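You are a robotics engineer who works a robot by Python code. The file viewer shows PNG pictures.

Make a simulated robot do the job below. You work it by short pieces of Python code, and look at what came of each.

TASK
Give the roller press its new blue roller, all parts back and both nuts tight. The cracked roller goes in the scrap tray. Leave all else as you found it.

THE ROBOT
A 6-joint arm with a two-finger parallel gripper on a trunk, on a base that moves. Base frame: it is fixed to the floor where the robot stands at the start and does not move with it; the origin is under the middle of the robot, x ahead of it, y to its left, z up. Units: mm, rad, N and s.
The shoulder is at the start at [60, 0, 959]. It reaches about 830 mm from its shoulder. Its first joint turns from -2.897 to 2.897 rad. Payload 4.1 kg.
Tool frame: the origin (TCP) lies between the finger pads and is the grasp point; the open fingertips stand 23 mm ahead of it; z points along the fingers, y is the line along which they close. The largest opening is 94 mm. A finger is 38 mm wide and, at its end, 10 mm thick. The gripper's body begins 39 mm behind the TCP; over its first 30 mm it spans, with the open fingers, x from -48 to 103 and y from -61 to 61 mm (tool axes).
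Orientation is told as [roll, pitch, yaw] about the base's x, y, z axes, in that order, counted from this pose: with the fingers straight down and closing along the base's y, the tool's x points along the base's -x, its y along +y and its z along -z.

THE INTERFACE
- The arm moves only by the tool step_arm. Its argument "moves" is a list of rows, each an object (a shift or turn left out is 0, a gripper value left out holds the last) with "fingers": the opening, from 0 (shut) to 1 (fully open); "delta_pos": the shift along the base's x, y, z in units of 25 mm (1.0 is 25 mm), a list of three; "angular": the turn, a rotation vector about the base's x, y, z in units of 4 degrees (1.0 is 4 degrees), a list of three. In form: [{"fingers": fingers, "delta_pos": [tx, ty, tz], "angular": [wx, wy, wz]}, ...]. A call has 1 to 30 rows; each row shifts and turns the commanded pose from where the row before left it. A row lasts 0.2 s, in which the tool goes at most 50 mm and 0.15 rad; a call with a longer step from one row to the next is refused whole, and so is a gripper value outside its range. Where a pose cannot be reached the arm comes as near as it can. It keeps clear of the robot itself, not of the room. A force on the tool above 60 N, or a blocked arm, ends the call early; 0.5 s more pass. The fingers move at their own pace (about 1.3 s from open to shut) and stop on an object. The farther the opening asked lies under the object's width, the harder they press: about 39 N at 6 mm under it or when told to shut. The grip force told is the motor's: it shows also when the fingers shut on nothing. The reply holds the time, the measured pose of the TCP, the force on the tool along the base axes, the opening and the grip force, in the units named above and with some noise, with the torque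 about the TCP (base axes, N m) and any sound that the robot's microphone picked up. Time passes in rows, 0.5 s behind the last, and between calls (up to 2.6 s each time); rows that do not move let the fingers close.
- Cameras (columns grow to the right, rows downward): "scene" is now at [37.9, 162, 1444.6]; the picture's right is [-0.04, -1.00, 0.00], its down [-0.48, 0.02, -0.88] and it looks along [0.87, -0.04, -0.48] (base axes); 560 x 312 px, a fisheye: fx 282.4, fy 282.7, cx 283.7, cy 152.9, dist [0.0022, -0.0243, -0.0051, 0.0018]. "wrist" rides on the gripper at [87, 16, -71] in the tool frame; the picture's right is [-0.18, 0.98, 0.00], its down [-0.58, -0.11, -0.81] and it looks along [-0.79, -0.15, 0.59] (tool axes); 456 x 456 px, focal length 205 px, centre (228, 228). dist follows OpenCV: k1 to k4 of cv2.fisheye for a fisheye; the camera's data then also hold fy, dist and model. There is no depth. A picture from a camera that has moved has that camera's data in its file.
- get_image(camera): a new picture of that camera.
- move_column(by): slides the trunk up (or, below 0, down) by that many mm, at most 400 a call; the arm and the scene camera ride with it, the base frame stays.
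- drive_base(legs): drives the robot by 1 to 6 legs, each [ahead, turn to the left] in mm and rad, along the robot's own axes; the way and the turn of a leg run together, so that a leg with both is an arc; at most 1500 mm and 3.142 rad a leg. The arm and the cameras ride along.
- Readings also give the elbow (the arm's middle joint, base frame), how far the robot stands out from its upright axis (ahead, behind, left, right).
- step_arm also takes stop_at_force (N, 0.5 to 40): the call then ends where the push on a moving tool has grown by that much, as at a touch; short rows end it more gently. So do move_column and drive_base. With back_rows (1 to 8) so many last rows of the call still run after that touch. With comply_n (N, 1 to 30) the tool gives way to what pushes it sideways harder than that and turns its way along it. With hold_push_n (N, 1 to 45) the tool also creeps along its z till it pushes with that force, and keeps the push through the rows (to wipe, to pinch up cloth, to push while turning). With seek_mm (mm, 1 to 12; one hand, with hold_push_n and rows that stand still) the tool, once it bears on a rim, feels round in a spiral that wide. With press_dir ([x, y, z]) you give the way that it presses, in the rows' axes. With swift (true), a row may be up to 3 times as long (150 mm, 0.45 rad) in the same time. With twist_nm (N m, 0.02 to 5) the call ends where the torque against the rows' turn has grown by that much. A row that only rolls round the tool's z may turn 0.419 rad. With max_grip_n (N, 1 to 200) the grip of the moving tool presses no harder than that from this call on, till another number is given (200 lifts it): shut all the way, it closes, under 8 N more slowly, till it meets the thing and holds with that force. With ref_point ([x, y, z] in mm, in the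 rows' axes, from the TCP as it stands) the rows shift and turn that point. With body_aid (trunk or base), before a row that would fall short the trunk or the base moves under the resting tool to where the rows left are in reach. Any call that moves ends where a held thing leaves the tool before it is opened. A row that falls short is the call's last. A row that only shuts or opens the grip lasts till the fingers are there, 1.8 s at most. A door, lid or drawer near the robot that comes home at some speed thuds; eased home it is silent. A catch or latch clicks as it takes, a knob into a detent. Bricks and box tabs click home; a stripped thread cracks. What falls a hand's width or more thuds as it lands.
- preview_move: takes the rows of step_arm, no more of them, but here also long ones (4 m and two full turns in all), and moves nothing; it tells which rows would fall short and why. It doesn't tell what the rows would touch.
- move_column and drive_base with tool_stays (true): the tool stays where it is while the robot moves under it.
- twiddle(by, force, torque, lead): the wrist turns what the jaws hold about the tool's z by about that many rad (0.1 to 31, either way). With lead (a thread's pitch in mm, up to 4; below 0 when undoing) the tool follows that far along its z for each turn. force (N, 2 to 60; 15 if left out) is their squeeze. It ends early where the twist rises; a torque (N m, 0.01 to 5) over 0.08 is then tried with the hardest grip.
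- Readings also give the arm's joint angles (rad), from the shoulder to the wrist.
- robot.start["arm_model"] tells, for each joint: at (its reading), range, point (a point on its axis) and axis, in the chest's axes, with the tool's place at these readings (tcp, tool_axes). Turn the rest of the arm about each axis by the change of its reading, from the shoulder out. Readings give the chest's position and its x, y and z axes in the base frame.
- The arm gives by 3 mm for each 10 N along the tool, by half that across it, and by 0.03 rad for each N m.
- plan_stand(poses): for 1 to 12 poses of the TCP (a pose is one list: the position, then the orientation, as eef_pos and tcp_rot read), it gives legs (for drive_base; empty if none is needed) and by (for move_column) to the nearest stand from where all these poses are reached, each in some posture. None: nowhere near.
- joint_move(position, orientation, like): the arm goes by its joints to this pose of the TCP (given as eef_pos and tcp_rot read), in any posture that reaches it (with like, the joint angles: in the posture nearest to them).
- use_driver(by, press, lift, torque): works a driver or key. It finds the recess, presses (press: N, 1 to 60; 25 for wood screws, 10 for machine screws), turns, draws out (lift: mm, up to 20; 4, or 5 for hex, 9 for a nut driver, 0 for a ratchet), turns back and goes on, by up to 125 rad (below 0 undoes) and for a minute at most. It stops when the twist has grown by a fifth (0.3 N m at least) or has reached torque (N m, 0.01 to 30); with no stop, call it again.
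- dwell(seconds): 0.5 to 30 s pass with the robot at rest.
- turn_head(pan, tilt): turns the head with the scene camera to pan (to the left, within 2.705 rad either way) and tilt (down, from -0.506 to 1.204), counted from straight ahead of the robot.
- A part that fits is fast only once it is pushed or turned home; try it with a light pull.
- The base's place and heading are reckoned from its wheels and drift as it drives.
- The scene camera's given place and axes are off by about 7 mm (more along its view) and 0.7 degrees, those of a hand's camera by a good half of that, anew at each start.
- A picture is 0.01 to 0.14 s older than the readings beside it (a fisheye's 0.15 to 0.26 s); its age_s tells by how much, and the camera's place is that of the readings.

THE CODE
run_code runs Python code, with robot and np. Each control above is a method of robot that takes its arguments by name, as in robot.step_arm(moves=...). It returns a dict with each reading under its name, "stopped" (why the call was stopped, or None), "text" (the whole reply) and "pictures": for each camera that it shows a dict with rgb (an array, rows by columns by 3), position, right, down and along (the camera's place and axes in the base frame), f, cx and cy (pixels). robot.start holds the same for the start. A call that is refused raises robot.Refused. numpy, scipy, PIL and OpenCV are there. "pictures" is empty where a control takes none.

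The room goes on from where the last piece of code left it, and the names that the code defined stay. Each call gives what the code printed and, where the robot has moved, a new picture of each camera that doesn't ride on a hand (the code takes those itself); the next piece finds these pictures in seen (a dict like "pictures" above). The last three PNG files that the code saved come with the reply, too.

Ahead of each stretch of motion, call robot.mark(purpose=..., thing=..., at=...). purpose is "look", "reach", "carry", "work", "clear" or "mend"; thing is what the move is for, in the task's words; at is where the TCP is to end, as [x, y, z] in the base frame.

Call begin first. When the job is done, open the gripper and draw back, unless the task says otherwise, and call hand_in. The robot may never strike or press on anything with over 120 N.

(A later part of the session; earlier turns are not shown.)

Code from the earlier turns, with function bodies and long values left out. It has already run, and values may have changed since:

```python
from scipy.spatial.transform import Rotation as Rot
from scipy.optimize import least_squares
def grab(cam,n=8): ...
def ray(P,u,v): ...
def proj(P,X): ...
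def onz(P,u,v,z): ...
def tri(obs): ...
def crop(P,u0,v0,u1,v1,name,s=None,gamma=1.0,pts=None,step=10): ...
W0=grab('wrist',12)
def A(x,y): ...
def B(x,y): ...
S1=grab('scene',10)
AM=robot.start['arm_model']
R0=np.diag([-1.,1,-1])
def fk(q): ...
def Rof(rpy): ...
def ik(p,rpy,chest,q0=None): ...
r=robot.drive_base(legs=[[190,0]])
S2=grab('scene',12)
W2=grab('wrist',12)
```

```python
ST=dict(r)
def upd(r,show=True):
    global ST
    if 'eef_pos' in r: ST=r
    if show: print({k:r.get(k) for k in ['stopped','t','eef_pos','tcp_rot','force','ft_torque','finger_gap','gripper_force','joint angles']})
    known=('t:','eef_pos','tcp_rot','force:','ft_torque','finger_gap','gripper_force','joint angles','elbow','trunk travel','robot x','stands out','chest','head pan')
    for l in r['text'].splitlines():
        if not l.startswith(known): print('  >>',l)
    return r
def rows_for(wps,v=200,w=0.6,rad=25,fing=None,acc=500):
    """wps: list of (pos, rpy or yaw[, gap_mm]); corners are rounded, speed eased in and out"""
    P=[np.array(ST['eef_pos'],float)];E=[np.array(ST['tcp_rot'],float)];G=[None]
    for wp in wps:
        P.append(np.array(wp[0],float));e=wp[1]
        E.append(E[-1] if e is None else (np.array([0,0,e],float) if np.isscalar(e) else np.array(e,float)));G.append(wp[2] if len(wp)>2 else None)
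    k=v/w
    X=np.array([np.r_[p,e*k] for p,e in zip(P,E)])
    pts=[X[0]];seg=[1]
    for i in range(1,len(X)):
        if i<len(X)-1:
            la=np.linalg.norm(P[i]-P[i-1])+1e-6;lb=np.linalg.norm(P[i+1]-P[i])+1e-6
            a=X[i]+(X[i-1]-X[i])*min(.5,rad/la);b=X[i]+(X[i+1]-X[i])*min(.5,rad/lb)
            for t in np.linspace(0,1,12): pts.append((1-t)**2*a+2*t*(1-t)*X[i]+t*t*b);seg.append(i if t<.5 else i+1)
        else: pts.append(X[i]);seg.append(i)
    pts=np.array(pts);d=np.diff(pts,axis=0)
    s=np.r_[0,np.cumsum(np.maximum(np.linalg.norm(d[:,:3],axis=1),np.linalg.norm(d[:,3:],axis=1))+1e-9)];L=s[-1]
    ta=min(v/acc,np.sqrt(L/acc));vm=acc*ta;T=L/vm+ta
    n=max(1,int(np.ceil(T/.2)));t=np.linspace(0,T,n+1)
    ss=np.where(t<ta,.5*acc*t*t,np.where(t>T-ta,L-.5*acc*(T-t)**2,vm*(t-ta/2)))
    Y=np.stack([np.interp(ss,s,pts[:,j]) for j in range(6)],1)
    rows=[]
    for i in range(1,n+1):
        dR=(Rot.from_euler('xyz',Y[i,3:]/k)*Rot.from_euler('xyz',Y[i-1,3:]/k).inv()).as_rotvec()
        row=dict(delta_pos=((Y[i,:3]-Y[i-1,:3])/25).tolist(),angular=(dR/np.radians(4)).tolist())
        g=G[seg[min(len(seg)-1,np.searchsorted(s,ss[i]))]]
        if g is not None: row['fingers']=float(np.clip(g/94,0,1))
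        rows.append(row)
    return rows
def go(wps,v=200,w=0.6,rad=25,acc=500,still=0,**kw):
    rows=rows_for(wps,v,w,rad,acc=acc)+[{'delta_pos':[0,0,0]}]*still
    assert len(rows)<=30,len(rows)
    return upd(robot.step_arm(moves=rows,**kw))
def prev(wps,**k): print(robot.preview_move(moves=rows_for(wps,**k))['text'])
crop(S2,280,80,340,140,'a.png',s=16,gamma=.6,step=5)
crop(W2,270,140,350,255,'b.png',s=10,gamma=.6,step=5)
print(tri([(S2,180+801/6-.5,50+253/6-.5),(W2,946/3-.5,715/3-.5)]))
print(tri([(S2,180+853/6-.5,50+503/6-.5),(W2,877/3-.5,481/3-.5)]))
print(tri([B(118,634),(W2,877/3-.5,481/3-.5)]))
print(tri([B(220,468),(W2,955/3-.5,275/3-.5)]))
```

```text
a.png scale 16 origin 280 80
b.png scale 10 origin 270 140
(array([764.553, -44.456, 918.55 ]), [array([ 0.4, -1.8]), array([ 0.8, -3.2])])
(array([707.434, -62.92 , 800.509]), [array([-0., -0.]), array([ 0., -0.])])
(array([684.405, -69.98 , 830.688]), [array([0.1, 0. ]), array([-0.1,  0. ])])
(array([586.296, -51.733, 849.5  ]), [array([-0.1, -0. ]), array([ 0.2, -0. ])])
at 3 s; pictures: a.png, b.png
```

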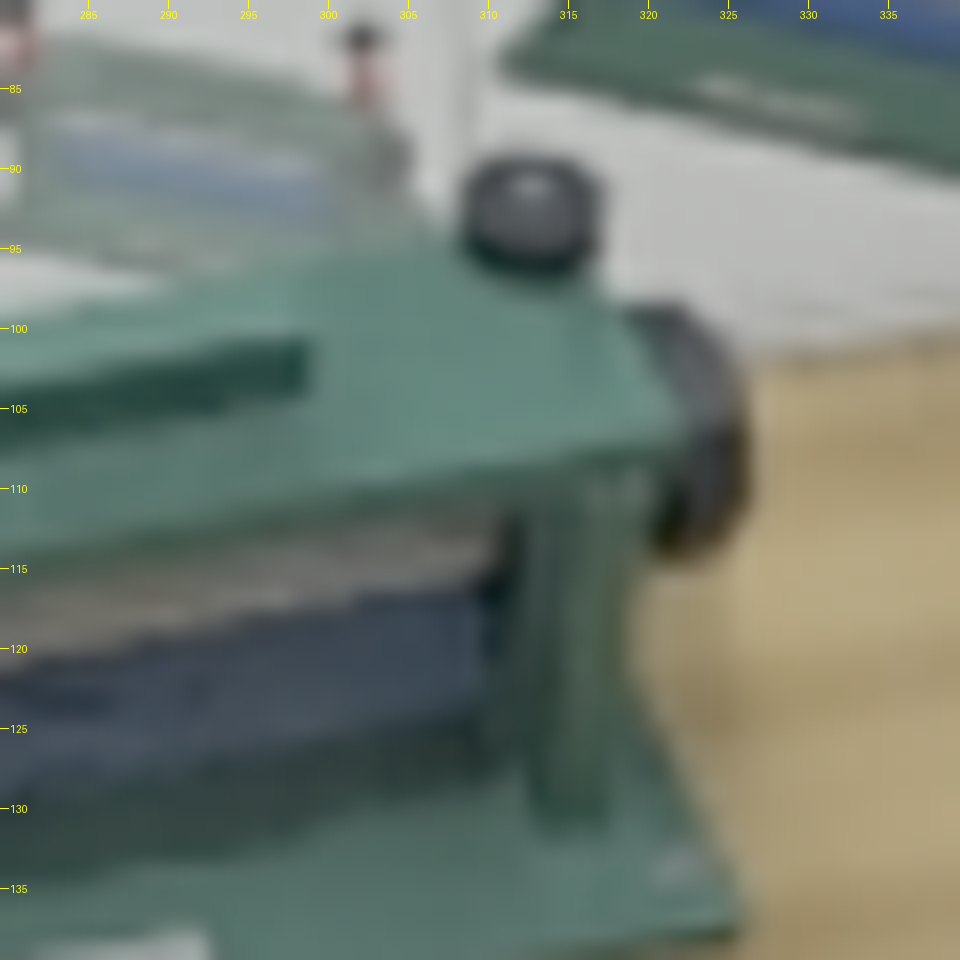

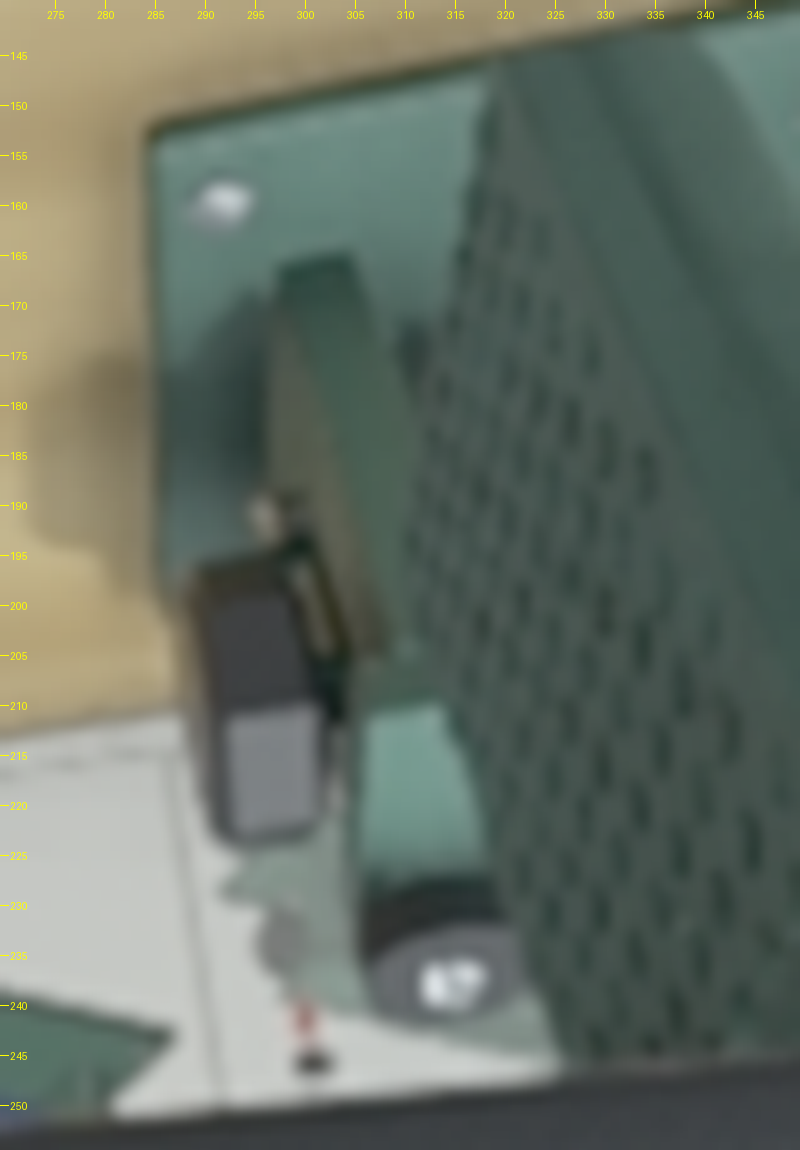

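```python
def snap(n=10):
    W=grab('wrist',n);W['tcp']=np.array(ST['eef_pos']);W['rpy']=np.array(ST['tcp_rot']);W['gap']=ST['finger_gap'];return W
robot.mark(purpose='reach',thing='right nut',at=[755,-45,935])
go([([700,-42,1015],0.1)])
W3=snap();S3=grab('scene')
crop(W3,0,0,456,300,'a.png',s=3,gamma=.7,step=20)
crop(W3,180,100,330,250,'b.png',s=8,gamma=.6,step=5)
```

```text
{'stopped': None, 't': 4.9, 'eef_pos': [698.0, -42.9, 1013.7], 'tcp_rot': [0.001, 0.002, 0.1], 'force': [1.2, 0.4, -0.5], 'ft_torque': [0.01, 0.02, 0.02], 'finger_gap': 93.7, 'gripper_force': 0.1, 'joint angles': [0.094, 0.276, 0.0, 1.574, 0.002, 1.295, -0.194]}
  >> joints allow a turn about the tool's z of: [3.142, -2.793]
a.png scale 3 origin 0 0
b.png scale 8 origin 180 100
at 5 s; pictures: scene, a.png, b.png
```

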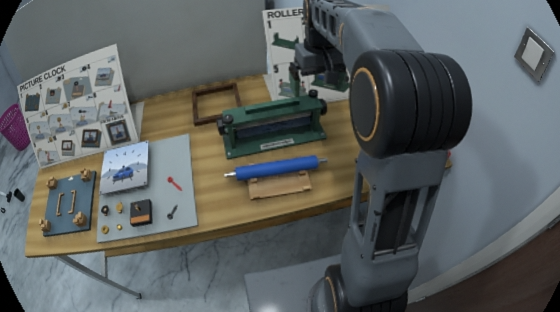

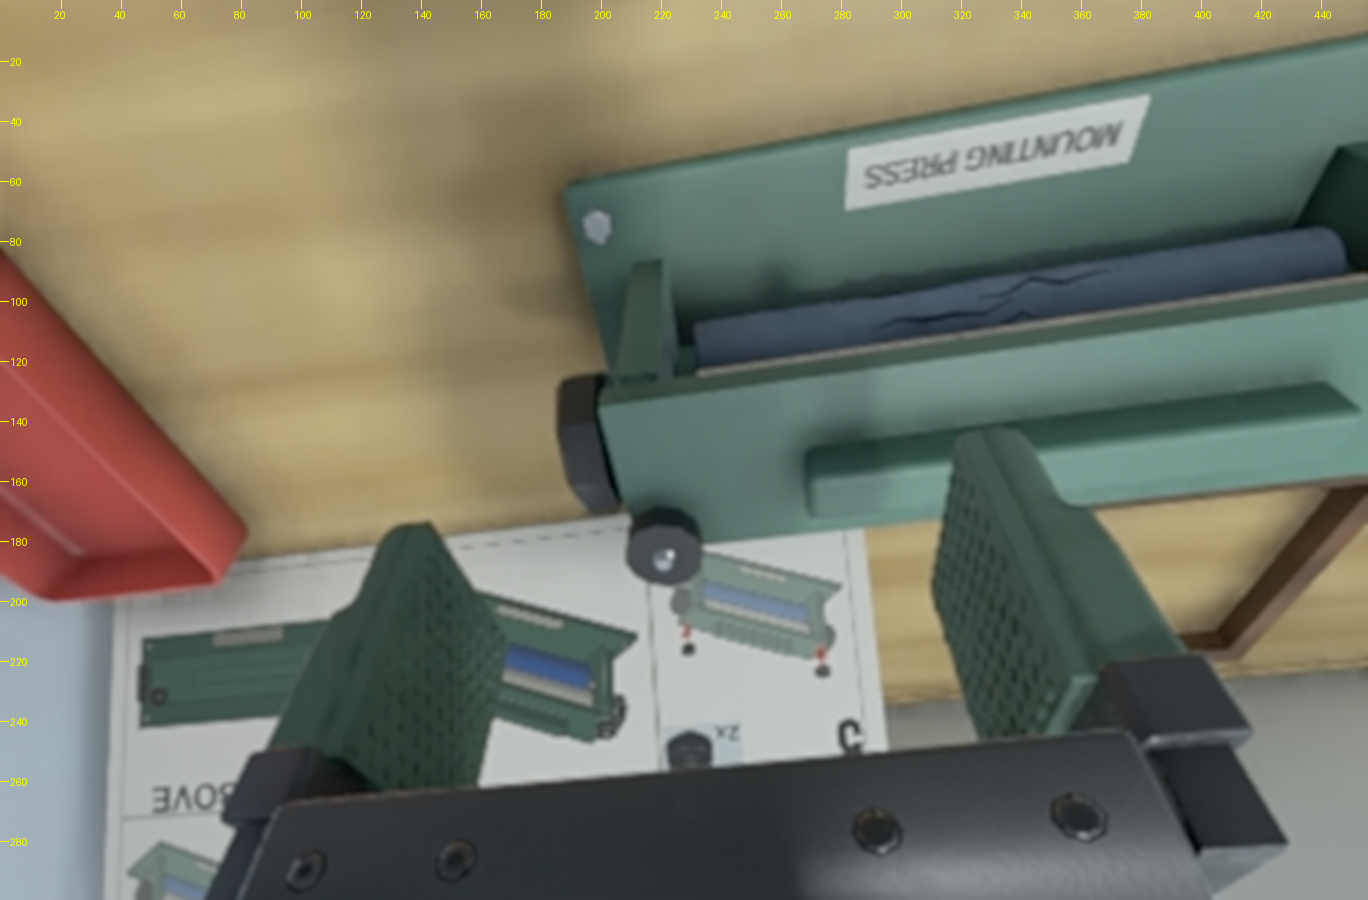

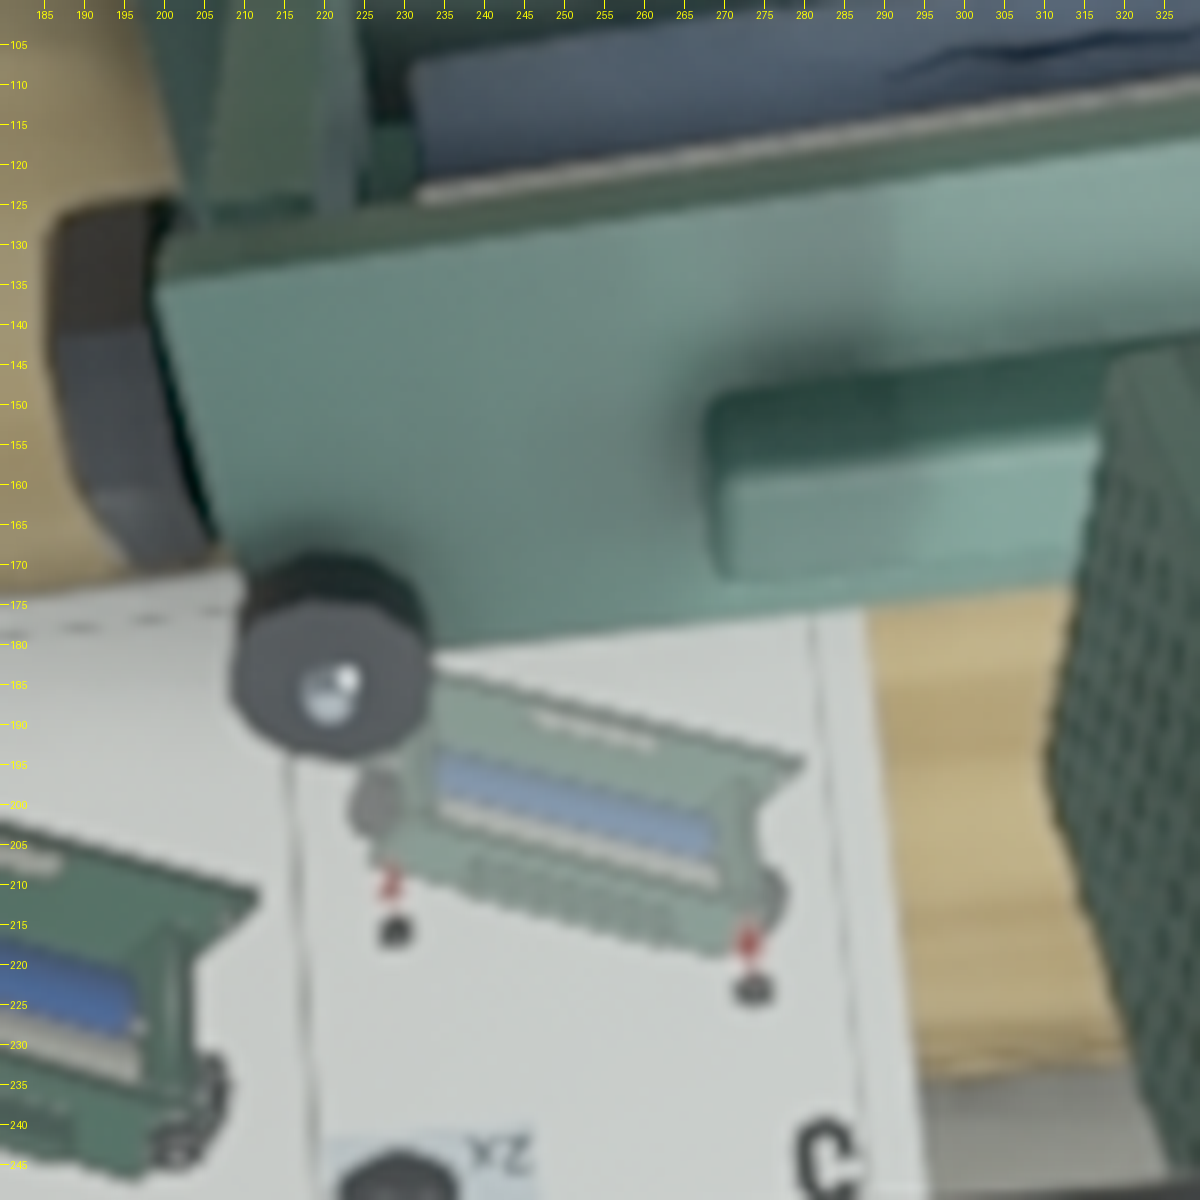

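```python
def px(P,u0,v0,s): return lambda x,y:(P,u0+x/s-.5,v0+y/s-.5)
w2=px(W2,270,140,10);w2f=px(W2,0,0,3);w3=px(W3,180,100,8);w3f=px(W3,0,0,3);s2=px(S2,180,50,6)
for n,o in dict(nutTop=[w2(448,972),w3(332,680)],screwR=[w2(223,205),w3f(597,227)],corner=[w2(150,135),w3f(566,187)],plateFR=[w2(362,712),w3(155,292)],lab1=[w2f(1052,459),w3f(845,211)],lab2=[w2f(1281,385),w3f(1151,94)],lab3=[w2f(1058,431),w3f(848,149)],lab4=[w2f(1264,417),w3f(1131,162)]).items():
    print(n,*tri(o))
def campose(W):
    R=Rof(W['rpy']);return R.T@(W['position']-W['tcp']),R.T@W['right'],R.T@W['down'],R.T@W['along']
print(campose(W3))
W2['tcp']=np.array([565.3,-148.1,1028.3]);W2['rpy']=np.array([0,0,.002]);print(campose(W2))
print(robot.get_image(camera='wrist').keys())
crop(W3,90,130,420,290,'a.png',s=5,gamma=.6,step=10)
```

```text
nutTop [745.633 -53.035 934.128] [array([-0.1,  0.2]), array([ 0.2, -0.3])]
screwR [685.182 -70.977 831.566] [array([-0.7,  0.7]), array([ 0.8, -1.2])]
corner [675.436 -80.693 824.438] [array([-0.4,  0.5]), array([ 0.5, -0.8])]
plateFR [702.732 -67.141 919.247] [array([-0.5,  0.6]), array([ 0.6, -0.9])]
lab1 [688.835  14.371 829.355] [array([-0.6,  0.4]), array([ 0.7, -0.7])]
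lab2 [666.733 103.511 830.337] [array([-0.6,  0.2]), array([ 0.8, -0.5])]
lab3 [672.255  12.685 830.351] [array([-0.2,  0.2]), array([ 0.3, -0.3])]
lab4 [683.852 106.561 828.226] [array([-0.4,  0.2]), array([ 0.5, -0.3])]
(array([ 85.684,  15.992, -72.813]), array([-0.182,  0.983, -0.002]), array([-0.581, -0.109, -0.806]), array([-0.793, -0.146,  0.591]))
(array([ 86.466,  17.073, -71.8  ]), array([-0.185,  0.983, -0.001]), array([-0.582, -0.11 , -0.806]), array([-0.792, -0.148,  0.592]))
dict_keys(['stopped', 'text', 'taken', 'pictures'])
a.png scale 5 origin 90 130
at 5 s; pictures: a.png
```

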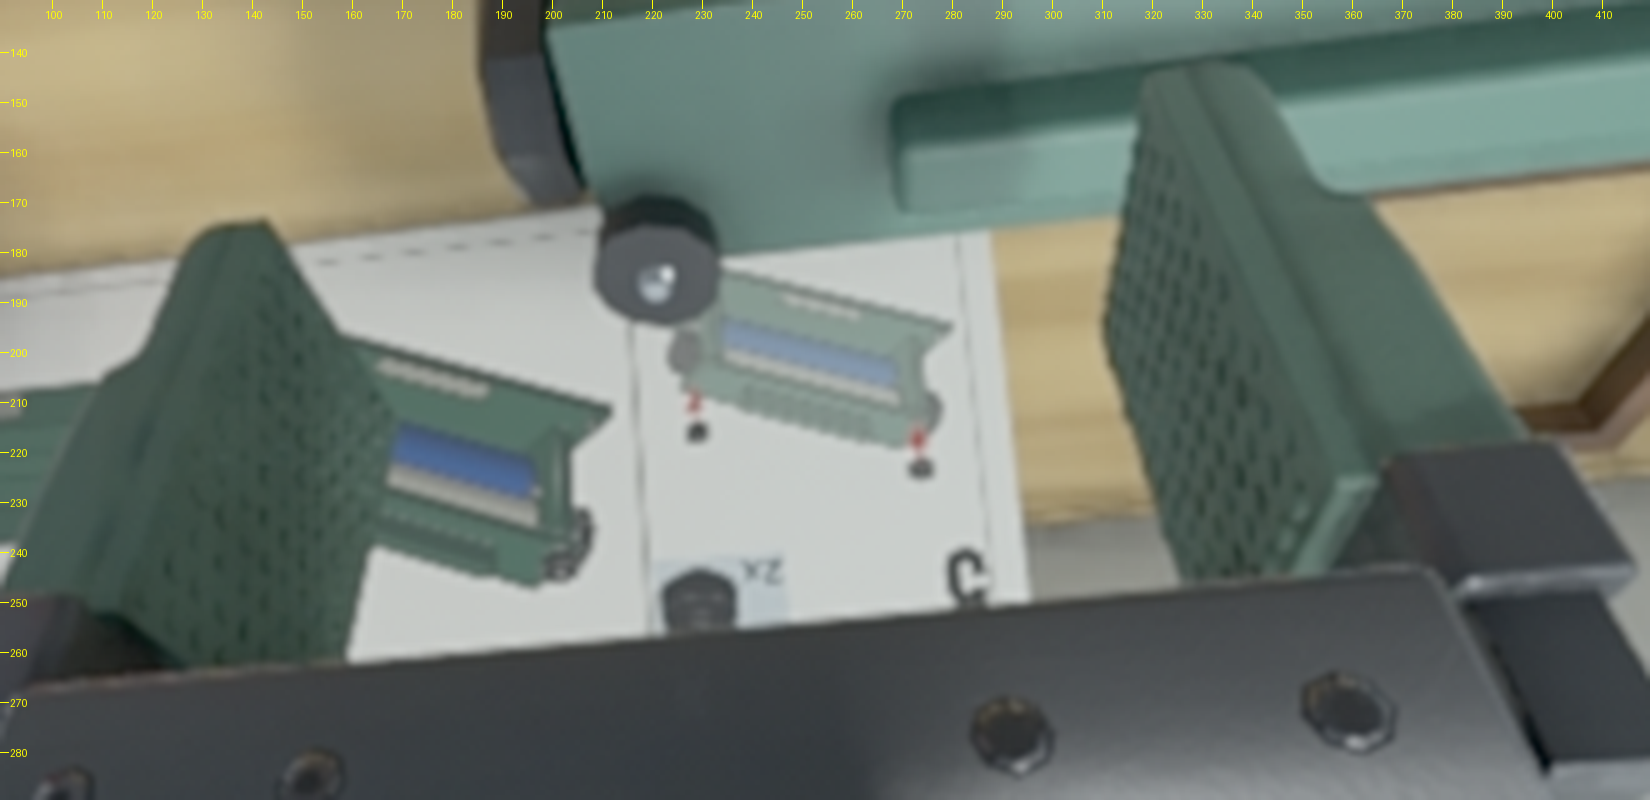

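```python
CT=R0.T@(W0['position']-np.array(robot.start['eef_pos']));CR=R0.T@np.stack([W0['right'],W0['down'],W0['along']],1)
print(CT,CR)
PT=dict(position=CT,right=CR[:,0],down=CR[:,1],along=CR[:,2],f=205.,cx=228.,cy=228.,rgb=W3['rgb'])
tips=np.array([[19,46.85,23],[-19,46.85,23],[19,-46.85,23],[-19,-46.85,23]])
print(proj(PT,tips))
pts=[[x,y,z] for x in (19,-19) for y in (46.85,-46.85) for z in np.arange(-22,24,5)]+[[x,y,23] for x in np.arange(-19,19,4) for y in (46.85,-46.85)]
crop(PT,90,130,420,290,'a.png',s=5,gamma=.6,step=10,pts=pts)
def toolpose(W):
    Rc=np.stack([W['right'],W['down'],W['along']],1);R=Rot.from_matrix(Rc@CR.T).as_matrix()
    return W['position']-R@CT,Rot.from_matrix(R@R0.T).as_euler('xyz')
print(toolpose(W2),toolpose(W3))
for i in range(4): print(toolpose(robot.get_image(camera='wrist')['pictures']['wrist']))
```

```text
[ 86.7  16.8 -71.9] [[-0.184 -0.582 -0.792]
 [ 0.983 -0.108 -0.149]
 [ 0.001 -0.806  0.592]]
[[309.864 149.386]
 [302.235 200.324]
 [141.965 176.   ]
 [168.895 216.821]]
a.png scale 5 origin 90 130
(array([ 565.524, -147.747, 1028.17 ]), array([ 0.002, -0.   ,  0.001])) (array([ 699.149,  -43.235, 1014.638]), array([0.003, 0.001, 0.102]))
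(array([ 699.149,  -43.235, 1014.638]), array([0.003, 0.001, 0.102]))
(array([ 699.149,  -43.235, 1014.638]), array([0.003, 0.001, 0.102]))
(array([ 699.149,  -43.235, 1014.638]), array([0.003, 0.001, 0.102]))
(array([ 699.149,  -43.235, 1014.638]), array([0.003, 0.001, 0.102]))
at 5 s; pictures: a.png
```

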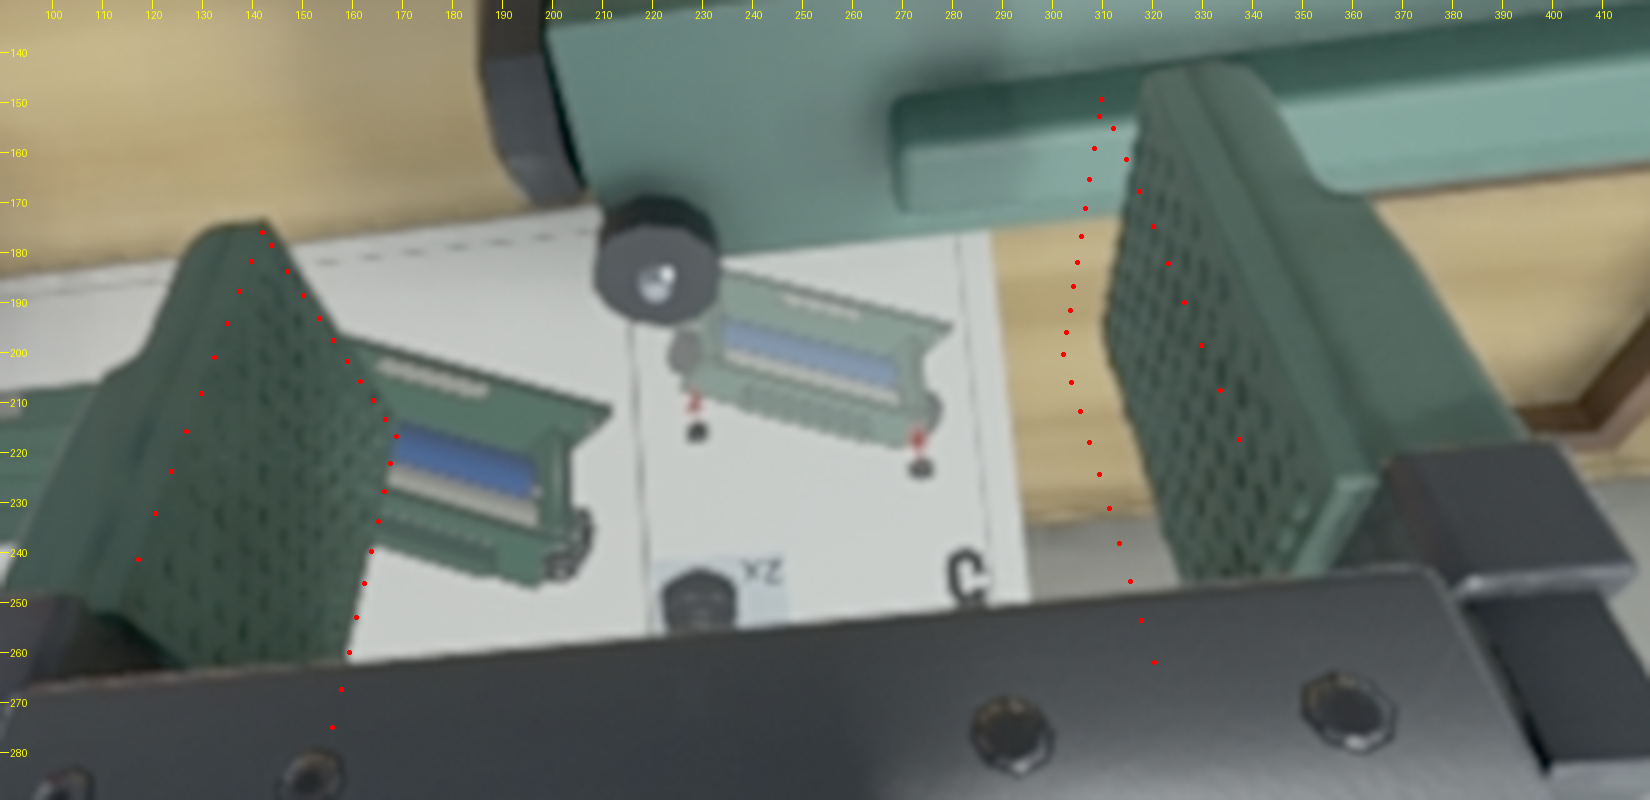

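```python
def sync():
    p,e=toolpose(robot.get_image(camera='wrist')['pictures']['wrist']);return p,e
go([([747,-54,975],0.1,40)],v=120)
W4=snap();print(toolpose(W4))
crop(W4,0,0,456,300,'a.png',s=3,gamma=.7,step=20)
crop(W4,160,100,310,250,'b.png',s=8,gamma=.6,step=5)
```

```text
{'stopped': None, 't': 6.0, 'eef_pos': [749.0, -52.4, 977.1], 'tcp_rot': [0.001, -0.004, 0.101], 'force': [0.9, -0.7, 0.0], 'ft_torque': [0.0, -0.02, -0.01], 'finger_gap': 39.6, 'gripper_force': 0.0, 'joint angles': [0.105, 0.464, 0.0, 1.417, 0.0, 1.257, -0.204]}
  >> joints allow a turn about the tool's z of: [3.142, -2.793]
(array([749.512, -53.617, 976.002]), array([ 0.001, -0.004,  0.101]))
a.png scale 3 origin 0 0
b.png scale 8 origin 160 100
at 6 s; pictures: scene, a.png, b.png
```

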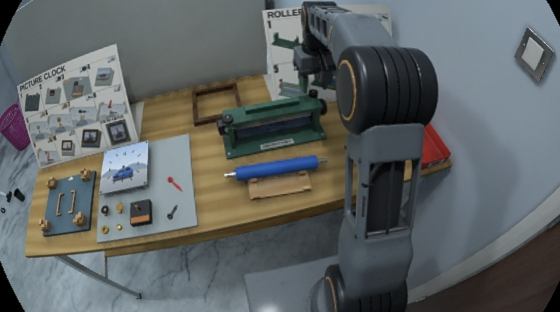

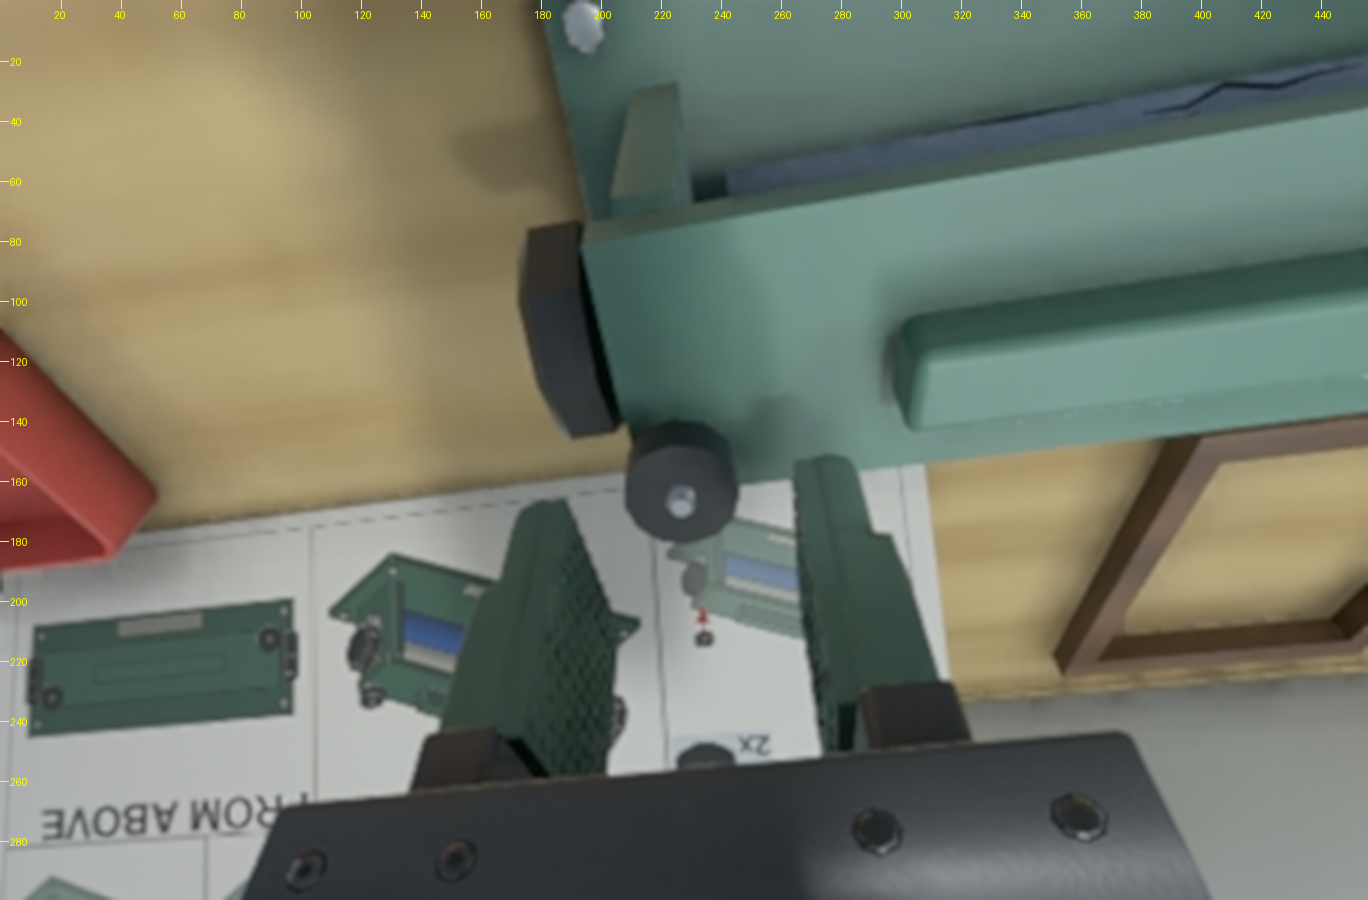

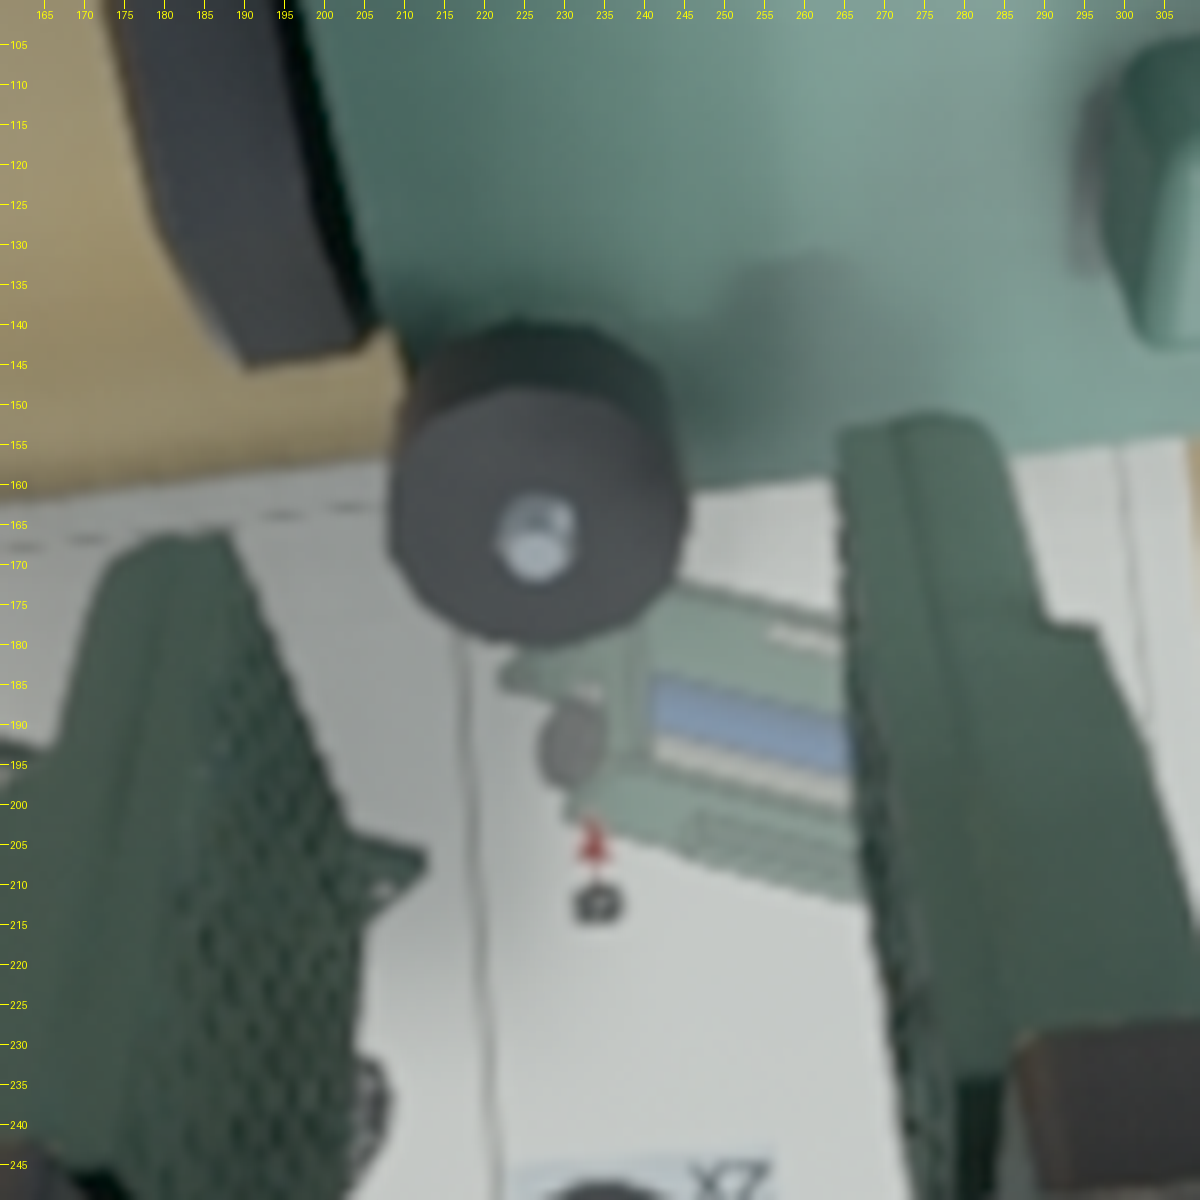

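```python
w4=px(W4,160,100,8);w4f=px(W4,0,0,3);w3g=px(W3,90,130,5)
OBS=dict(nutR=[w2(448,972),w3(332,680),w4(538,516)],screwR=[w2(223,205),w3f(597,227),w4f(583,25)],corner=[w2(150,135),w3f(566,187)],plateFR=[w2(362,712),w3(155,292),w4f(582,245)],
 lab1=[w2f(1052,459),w3f(845,211)],lab2=[w2f(1281,385),w3f(1151,94)],lab3=[w2f(1058,431),w3f(848,149)],lab4=[w2f(1264,417),w3f(1131,162)],
 sn1=[w2(314,1063),w3(396,931),w4(598,903)],sa1=[w2(305,1020),w3(390,885),w4(593,843)],studR=[w3(328,706),w4(535,558)],
 sp1=[w2f(639,722),w4f(292,598)],sp2=[w3f(141,638),w4f(34,626)],sp3=[w3f(141,726),w4f(29,736)],sp4=[w2f(699,692),w4f(391,552)],sp5=[w2f(663,728),w4f(329,612)],sp6=[w2f(863,731),w3(263,898),w4(430,858)],
 upr=[w2(352,252),w3f(662,259),w4f(678,81)],crack=[w3f(1029,278),w4f(1223,85)])
FING=[(w3g(1141,70),[1,1],93.7),(w3g(1101,322),[-1,1],93.7),(w3g(267,219),[1,-1],93.7),(w3g(395,415),[-1,-1],93.7),(w4(833,428),[1,1],39.6),(w4(228,530),[1,-1],39.6)]
def mkcam(W,c,dp=None):
    p,e=toolpose(W);R=Rof(e)
    if dp is not None: p=p+dp[:3];R=Rot.from_rotvec(dp[3:]).as_matrix()@R
    Rc=R@CR@Rot.from_rotvec(c[3:6]).as_matrix()
    return dict(position=p+R@(CT+c[:3]),right=Rc[:,0],down=Rc[:,1],along=Rc[:,2],f=205*(1+c[6]),cx=227.5,cy=227.5,rgb=W['rgb'])
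def toolcam(c,rgb=None):
    Rc=CR@Rot.from_rotvec(c[3:6]).as_matrix()
    return dict(position=CT+c[:3],right=Rc[:,0],down=Rc[:,1],along=Rc[:,2],f=205*(1+c[6]),cx=227.5,cy=227.5,rgb=rgb)
def bundle(verbose=True,fs=0.01,extra=None):
    names=list(OBS);views=[]
    for n in names:
        for W,u,v in OBS[n]:
            if not any(W is V for V in views): views.append(W)
    vi=lambda W:[i for i,V in enumerate(views) if V is W][0]
    X0=np.concatenate([tri(OBS[n])[0] for n in names]);nv=len(views)
    idx=[[(j,u,v) for j,n in enumerate(names) for W,u,v in OBS[n] if W is V] for V in views]
    def f(x):
        c=x[:10];D=x[10:10+6*nv].reshape(-1,6);X=x[10+6*nv:].reshape(-1,3)
        res=[c/np.array([3,3,3,.005,.005,.005,fs,.5,.5,.7]),(D/np.array([.3,.3,.3,.001,.001,.001])).ravel()]
        for i,V in enumerate(views):
            a=np.array(idx[i]);res.append(((proj(mkcam(V,c,D[i]),X[a[:,0].astype(int)])-a[:,1:])/.4).ravel())
        T=toolcam(c)
        for (W,u,v),(sx,sy),g in FING: res.append((proj(T,[sx*(19+c[7]),sy*(g/2+c[8]),23+c[9]])[0]-[u,v])/.6)
        if extra: res.append(extra(dict(zip(names,X)),c))
        return np.concatenate(res)
    s=least_squares(f,np.r_[np.zeros(10+6*nv),X0],x_scale='jac',loss='soft_l1')
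    cov=np.linalg.inv(s.jac.T@s.jac);sd=np.sqrt(np.diag(cov))
    X=s.x[10+6*nv:].reshape(-1,3);SD=sd[10+6*nv:].reshape(-1,3)
    print('cost',s.cost,len(s.fun),len(s.x),'cal',s.x[:3],s.x[3:7]*1000,s.x[7:10],'sd',sd[:3],sd[3:7]*1000)
    if verbose:
        for n,x,d in zip(names,X,SD): print(n,x.round(1),d.round(1))
    return s.x[:10],dict(zip(names,X))
CAL,PTS=bundle()
_=bundle(False,fs=0.05)
```

```text
cost 13.040056252606387 130 85 cal [-3.696 -2.87   0.427] [ 1.426 -2.852  5.713 -0.534] [-1.336  0.827 -0.017] sd [1.169 0.495 1.258] [3.444 3.405 3.084 6.821]
nutR [749.3 -55.8 934.1] [1.5 0.4 1.9]
screwR [689.2 -73.7 831.8] [1.2 0.7 2.4]
corner [679.1 -82.7 824.9] [1.3 0.8 2.1]
plateFR [706.  -69.6 919.8] [1.1 0.4 1.6]
lab1 [692.8  12.  830.4] [1.4 0.8 2.4]
lab2 [671.  100.6 832.1] [1.3 1.3 2.4]
lab3 [676.   10.4 831.7] [1.3 0.8 2.3]
lab4 [688.  103.5 830.3] [1.4 1.4 2.5]
sn1 [851.6 -56.  889.1] [2.9 0.7 2.6]
sa1 [846.6 -56.5 881.8] [2.8 0.7 2.6]
studR [753.1 -56.4 934.5] [4.  0.6 4.9]
sp1 [ 844.2 -235.3  857.8] [2.1 1.7 2.2]
sp2 [ 855.6 -372.7  852.5] [4.6 7.1 4.7]
sp3 [ 874.6 -361.4  901.8] [4.8 6.7 3.7]
sp4 [ 833.9 -189.3  844.6] [2.1 1.4 2.3]
sp5 [ 848.1 -218.6  863.6] [2.2 1.6 2.2]
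sp6 [848.1 -81.1 881.5] [2.8 0.8 2.6]
upr [700.9 -52.2 831.9] [1.2 0.6 1.9]
crack [707.7  68.5 860.4] [1.2 1.4 2.6]
cost 13.037582924591158 130 85 cal [-3.743 -2.861  0.455] [ 1.445 -2.977  5.69  -0.966] [-1.339  0.827 -0.019] sd [1.342 0.514 1.321] [3.453 3.858 3.101 9.169]
at 6 s; pictures: none, as the robot has not moved
```

```python
def go(wps,v=200,w=0.6,rad=25,acc=500,still=0,**kw):
    global ST
    p,e=sync();ST=dict(ST);ST['eef_pos']=p;ST['tcp_rot']=e
    rows=rows_for(wps,v,w,rad,acc=acc)+[{'delta_pos':[0,0,0]}]*still
    assert len(rows)<=30,len(rows)
    r=upd(robot.step_arm(moves=rows,**kw));print('  settled',*sync());return r
go([([749.3,-55.8,947.5],0.1,32)],v=50,stop_at_force=5)
W5=snap()
crop(W5,0,0,456,300,'a.png',s=3,gamma=.7,step=20)
crop(W5,160,100,310,250,'b.png',s=8,gamma=.6,step=5,pts=None)
print(proj(mkcam(W5,CAL),[PTS['nutR'],PTS['plateFR']]))
```

```text
{'stopped': None, 't': 7.6, 'eef_pos': [747.2, -56.5, 948.9], 'tcp_rot': [0.001, -0.005, 0.101], 'force': [-0.6, -0.9, 1.2], 'ft_torque': [0.01, 0.02, -0.01], 'finger_gap': 31.6, 'gripper_force': 0.0, 'joint angles': [0.112, 0.483, 0.0, 1.471, 0.0, 1.182, -0.211]}
  >> joints allow a turn about the tool's z of: [3.142, -2.793]
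  settled [747.444 -56.049 948.379] [ 0.001 -0.006  0.1  ]
a.png scale 3 origin 0 0
b.png scale 8 origin 160 100
[[231.392 196.535]
 [193.998 109.708]]
at 8 s; pictures: scene, a.png, b.png
```

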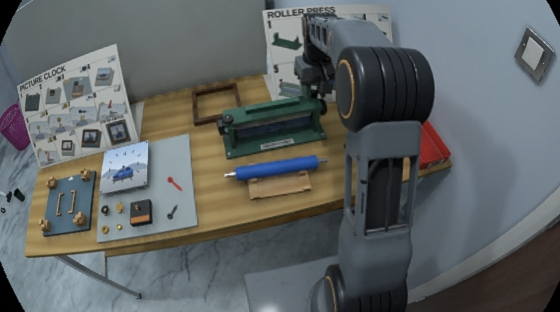

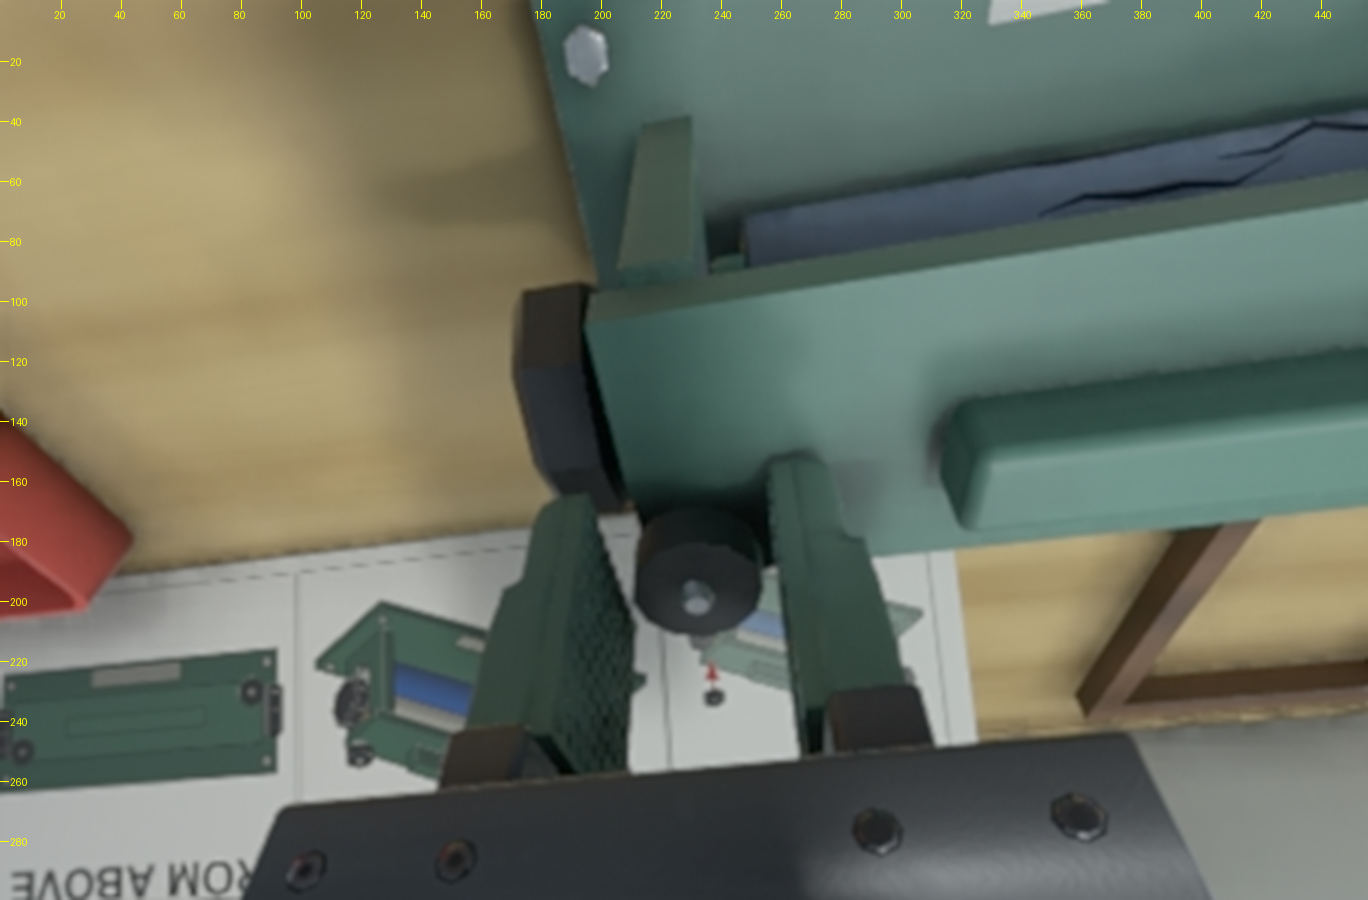

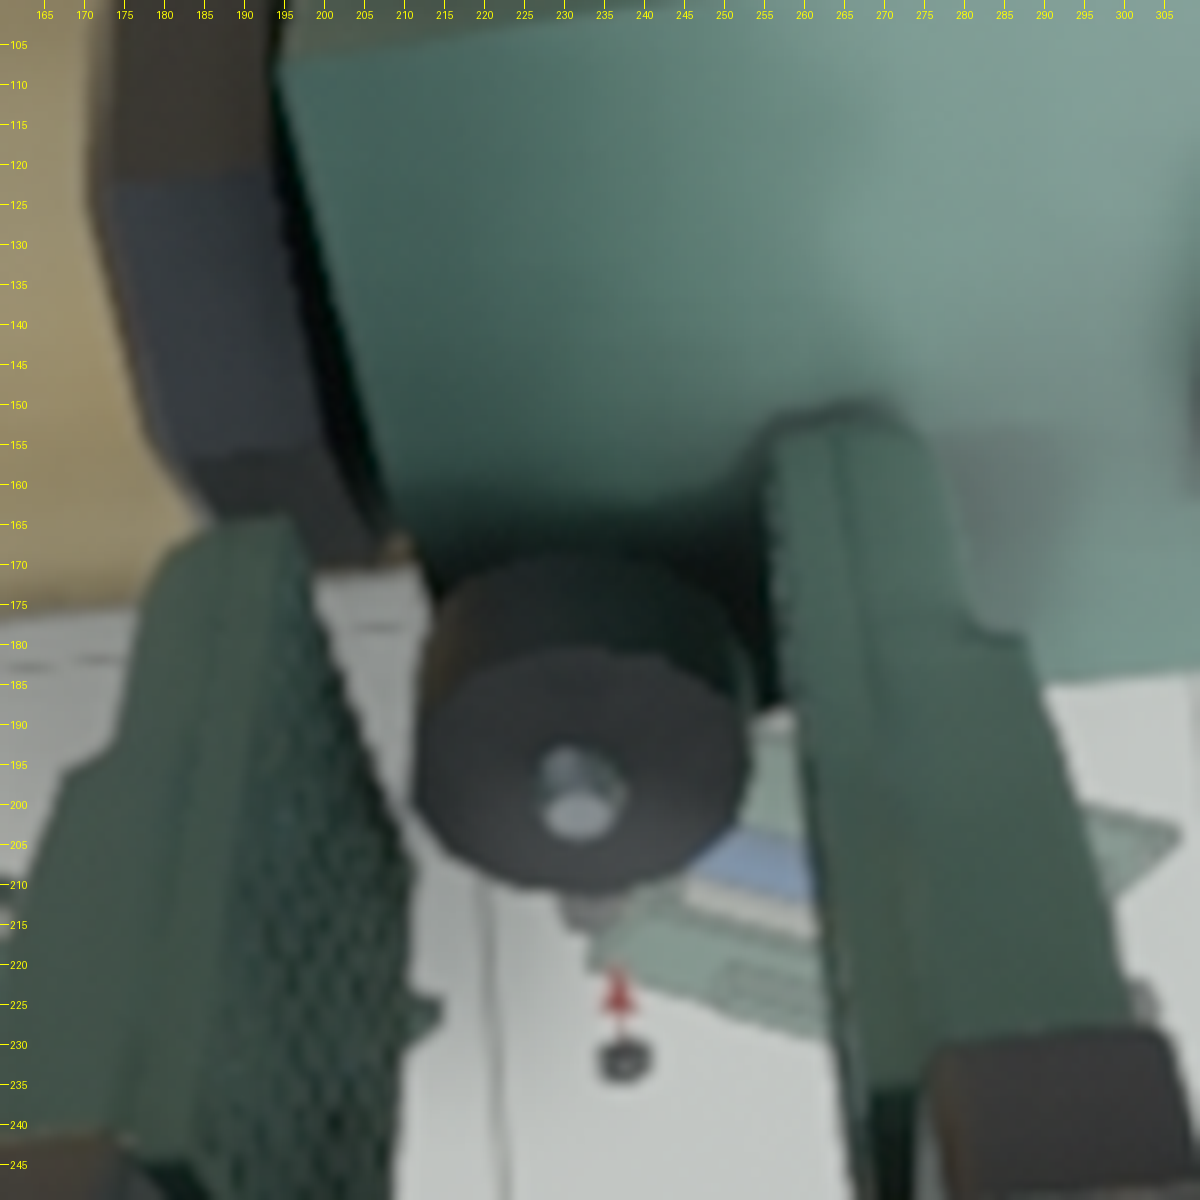

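```python
w5=px(W5,160,100,8);w5f=px(W5,0,0,3)
for n,o in dict(nutR=w5(583,779),studR=w5(578,815),screwR=w5f(586,55),plateFR=w5(273,68),sn1=w5(624,1060),sa1=w5(619,997),sp1=w5f(277,648),sp2=w5f(4,675),sp4=w5f(381,601),sp5=w5f(313,665),sp6=w5(1184,833),upr=w5f(692,115),crack=w5f(1313,123),lab1=w5f(988,26)).items(): OBS[n].append(o)
FING+= [(w5(770,438),[1,1],31.6),(w5(292,515),[1,-1],31.6),(w5(416,865),[-1,-1],31.6)]
CAL,PTS=bundle()
def circ(c,r,n=24,ax=None): return [np.array(c)+r*np.array([np.cos(a),np.sin(a),0]) for a in np.linspace(0,2*np.pi,n,endpoint=False)]
c=PTS['nutR']
crop(mkcam(W5,CAL),190,150,280,230,'b.png',s=12,gamma=.45,step=5,pts=circ(c,11.5)+circ(c-[0,0,9],11.5))
```

```text
cost 305.9832660130408 170 91 cal [-4.15  -3.23   0.778] [ 2.794 -1.477  6.661 -1.157] [-1.335  0.617 -0.031] sd [1.042 0.433 1.153] [3.416 3.018 3.034 6.386]
nutR [748.9 -55.6 934.6] [1.5 0.3 1.8]
screwR [689.  -73.4 832.2] [1.  0.6 2.4]
corner [679.1 -82.5 824.6] [1.2 0.7 2. ]
plateFR [705.8 -69.6 919.7] [0.9 0.4 1.5]
lab1 [692.8  12.  830.1] [1.  0.7 1.8]
lab2 [670.9 100.7 832.2] [1.1 1.3 2.2]
lab3 [676.   10.6 831.6] [1.1 0.8 2.2]
lab4 [687.8 103.6 830.4] [1.2 1.4 2.4]
sn1 [851.5 -55.9 888.6] [2.7 0.6 2.3]
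sa1 [846.6 -56.3 881.3] [2.6 0.6 2.4]
studR [752.  -56.1 935.5] [1.9 0.4 2.2]
sp1 [ 844.3 -235.2  856.8] [1.9 1.6 2. ]
sp2 [ 852.6 -367.8  854.5] [3.4 5.1 3.4]
sp3 [ 873.2 -359.1  901.9] [4.6 6.3 3.5]
sp4 [ 833.8 -188.9  844.1] [1.9 1.3 2.1]
sp5 [ 847.  -217.9  864.2] [2.  1.5 2. ]
sp6 [849.9 -80.7 879. ] [2.9 0.7 2.7]
upr [700.7 -51.8 832. ] [1.  0.6 1.8]
crack [706.9  67.6 862.3] [1.  1.2 2.1]
b.png scale 12 origin 190 150
at 8 s; pictures: b.png
```

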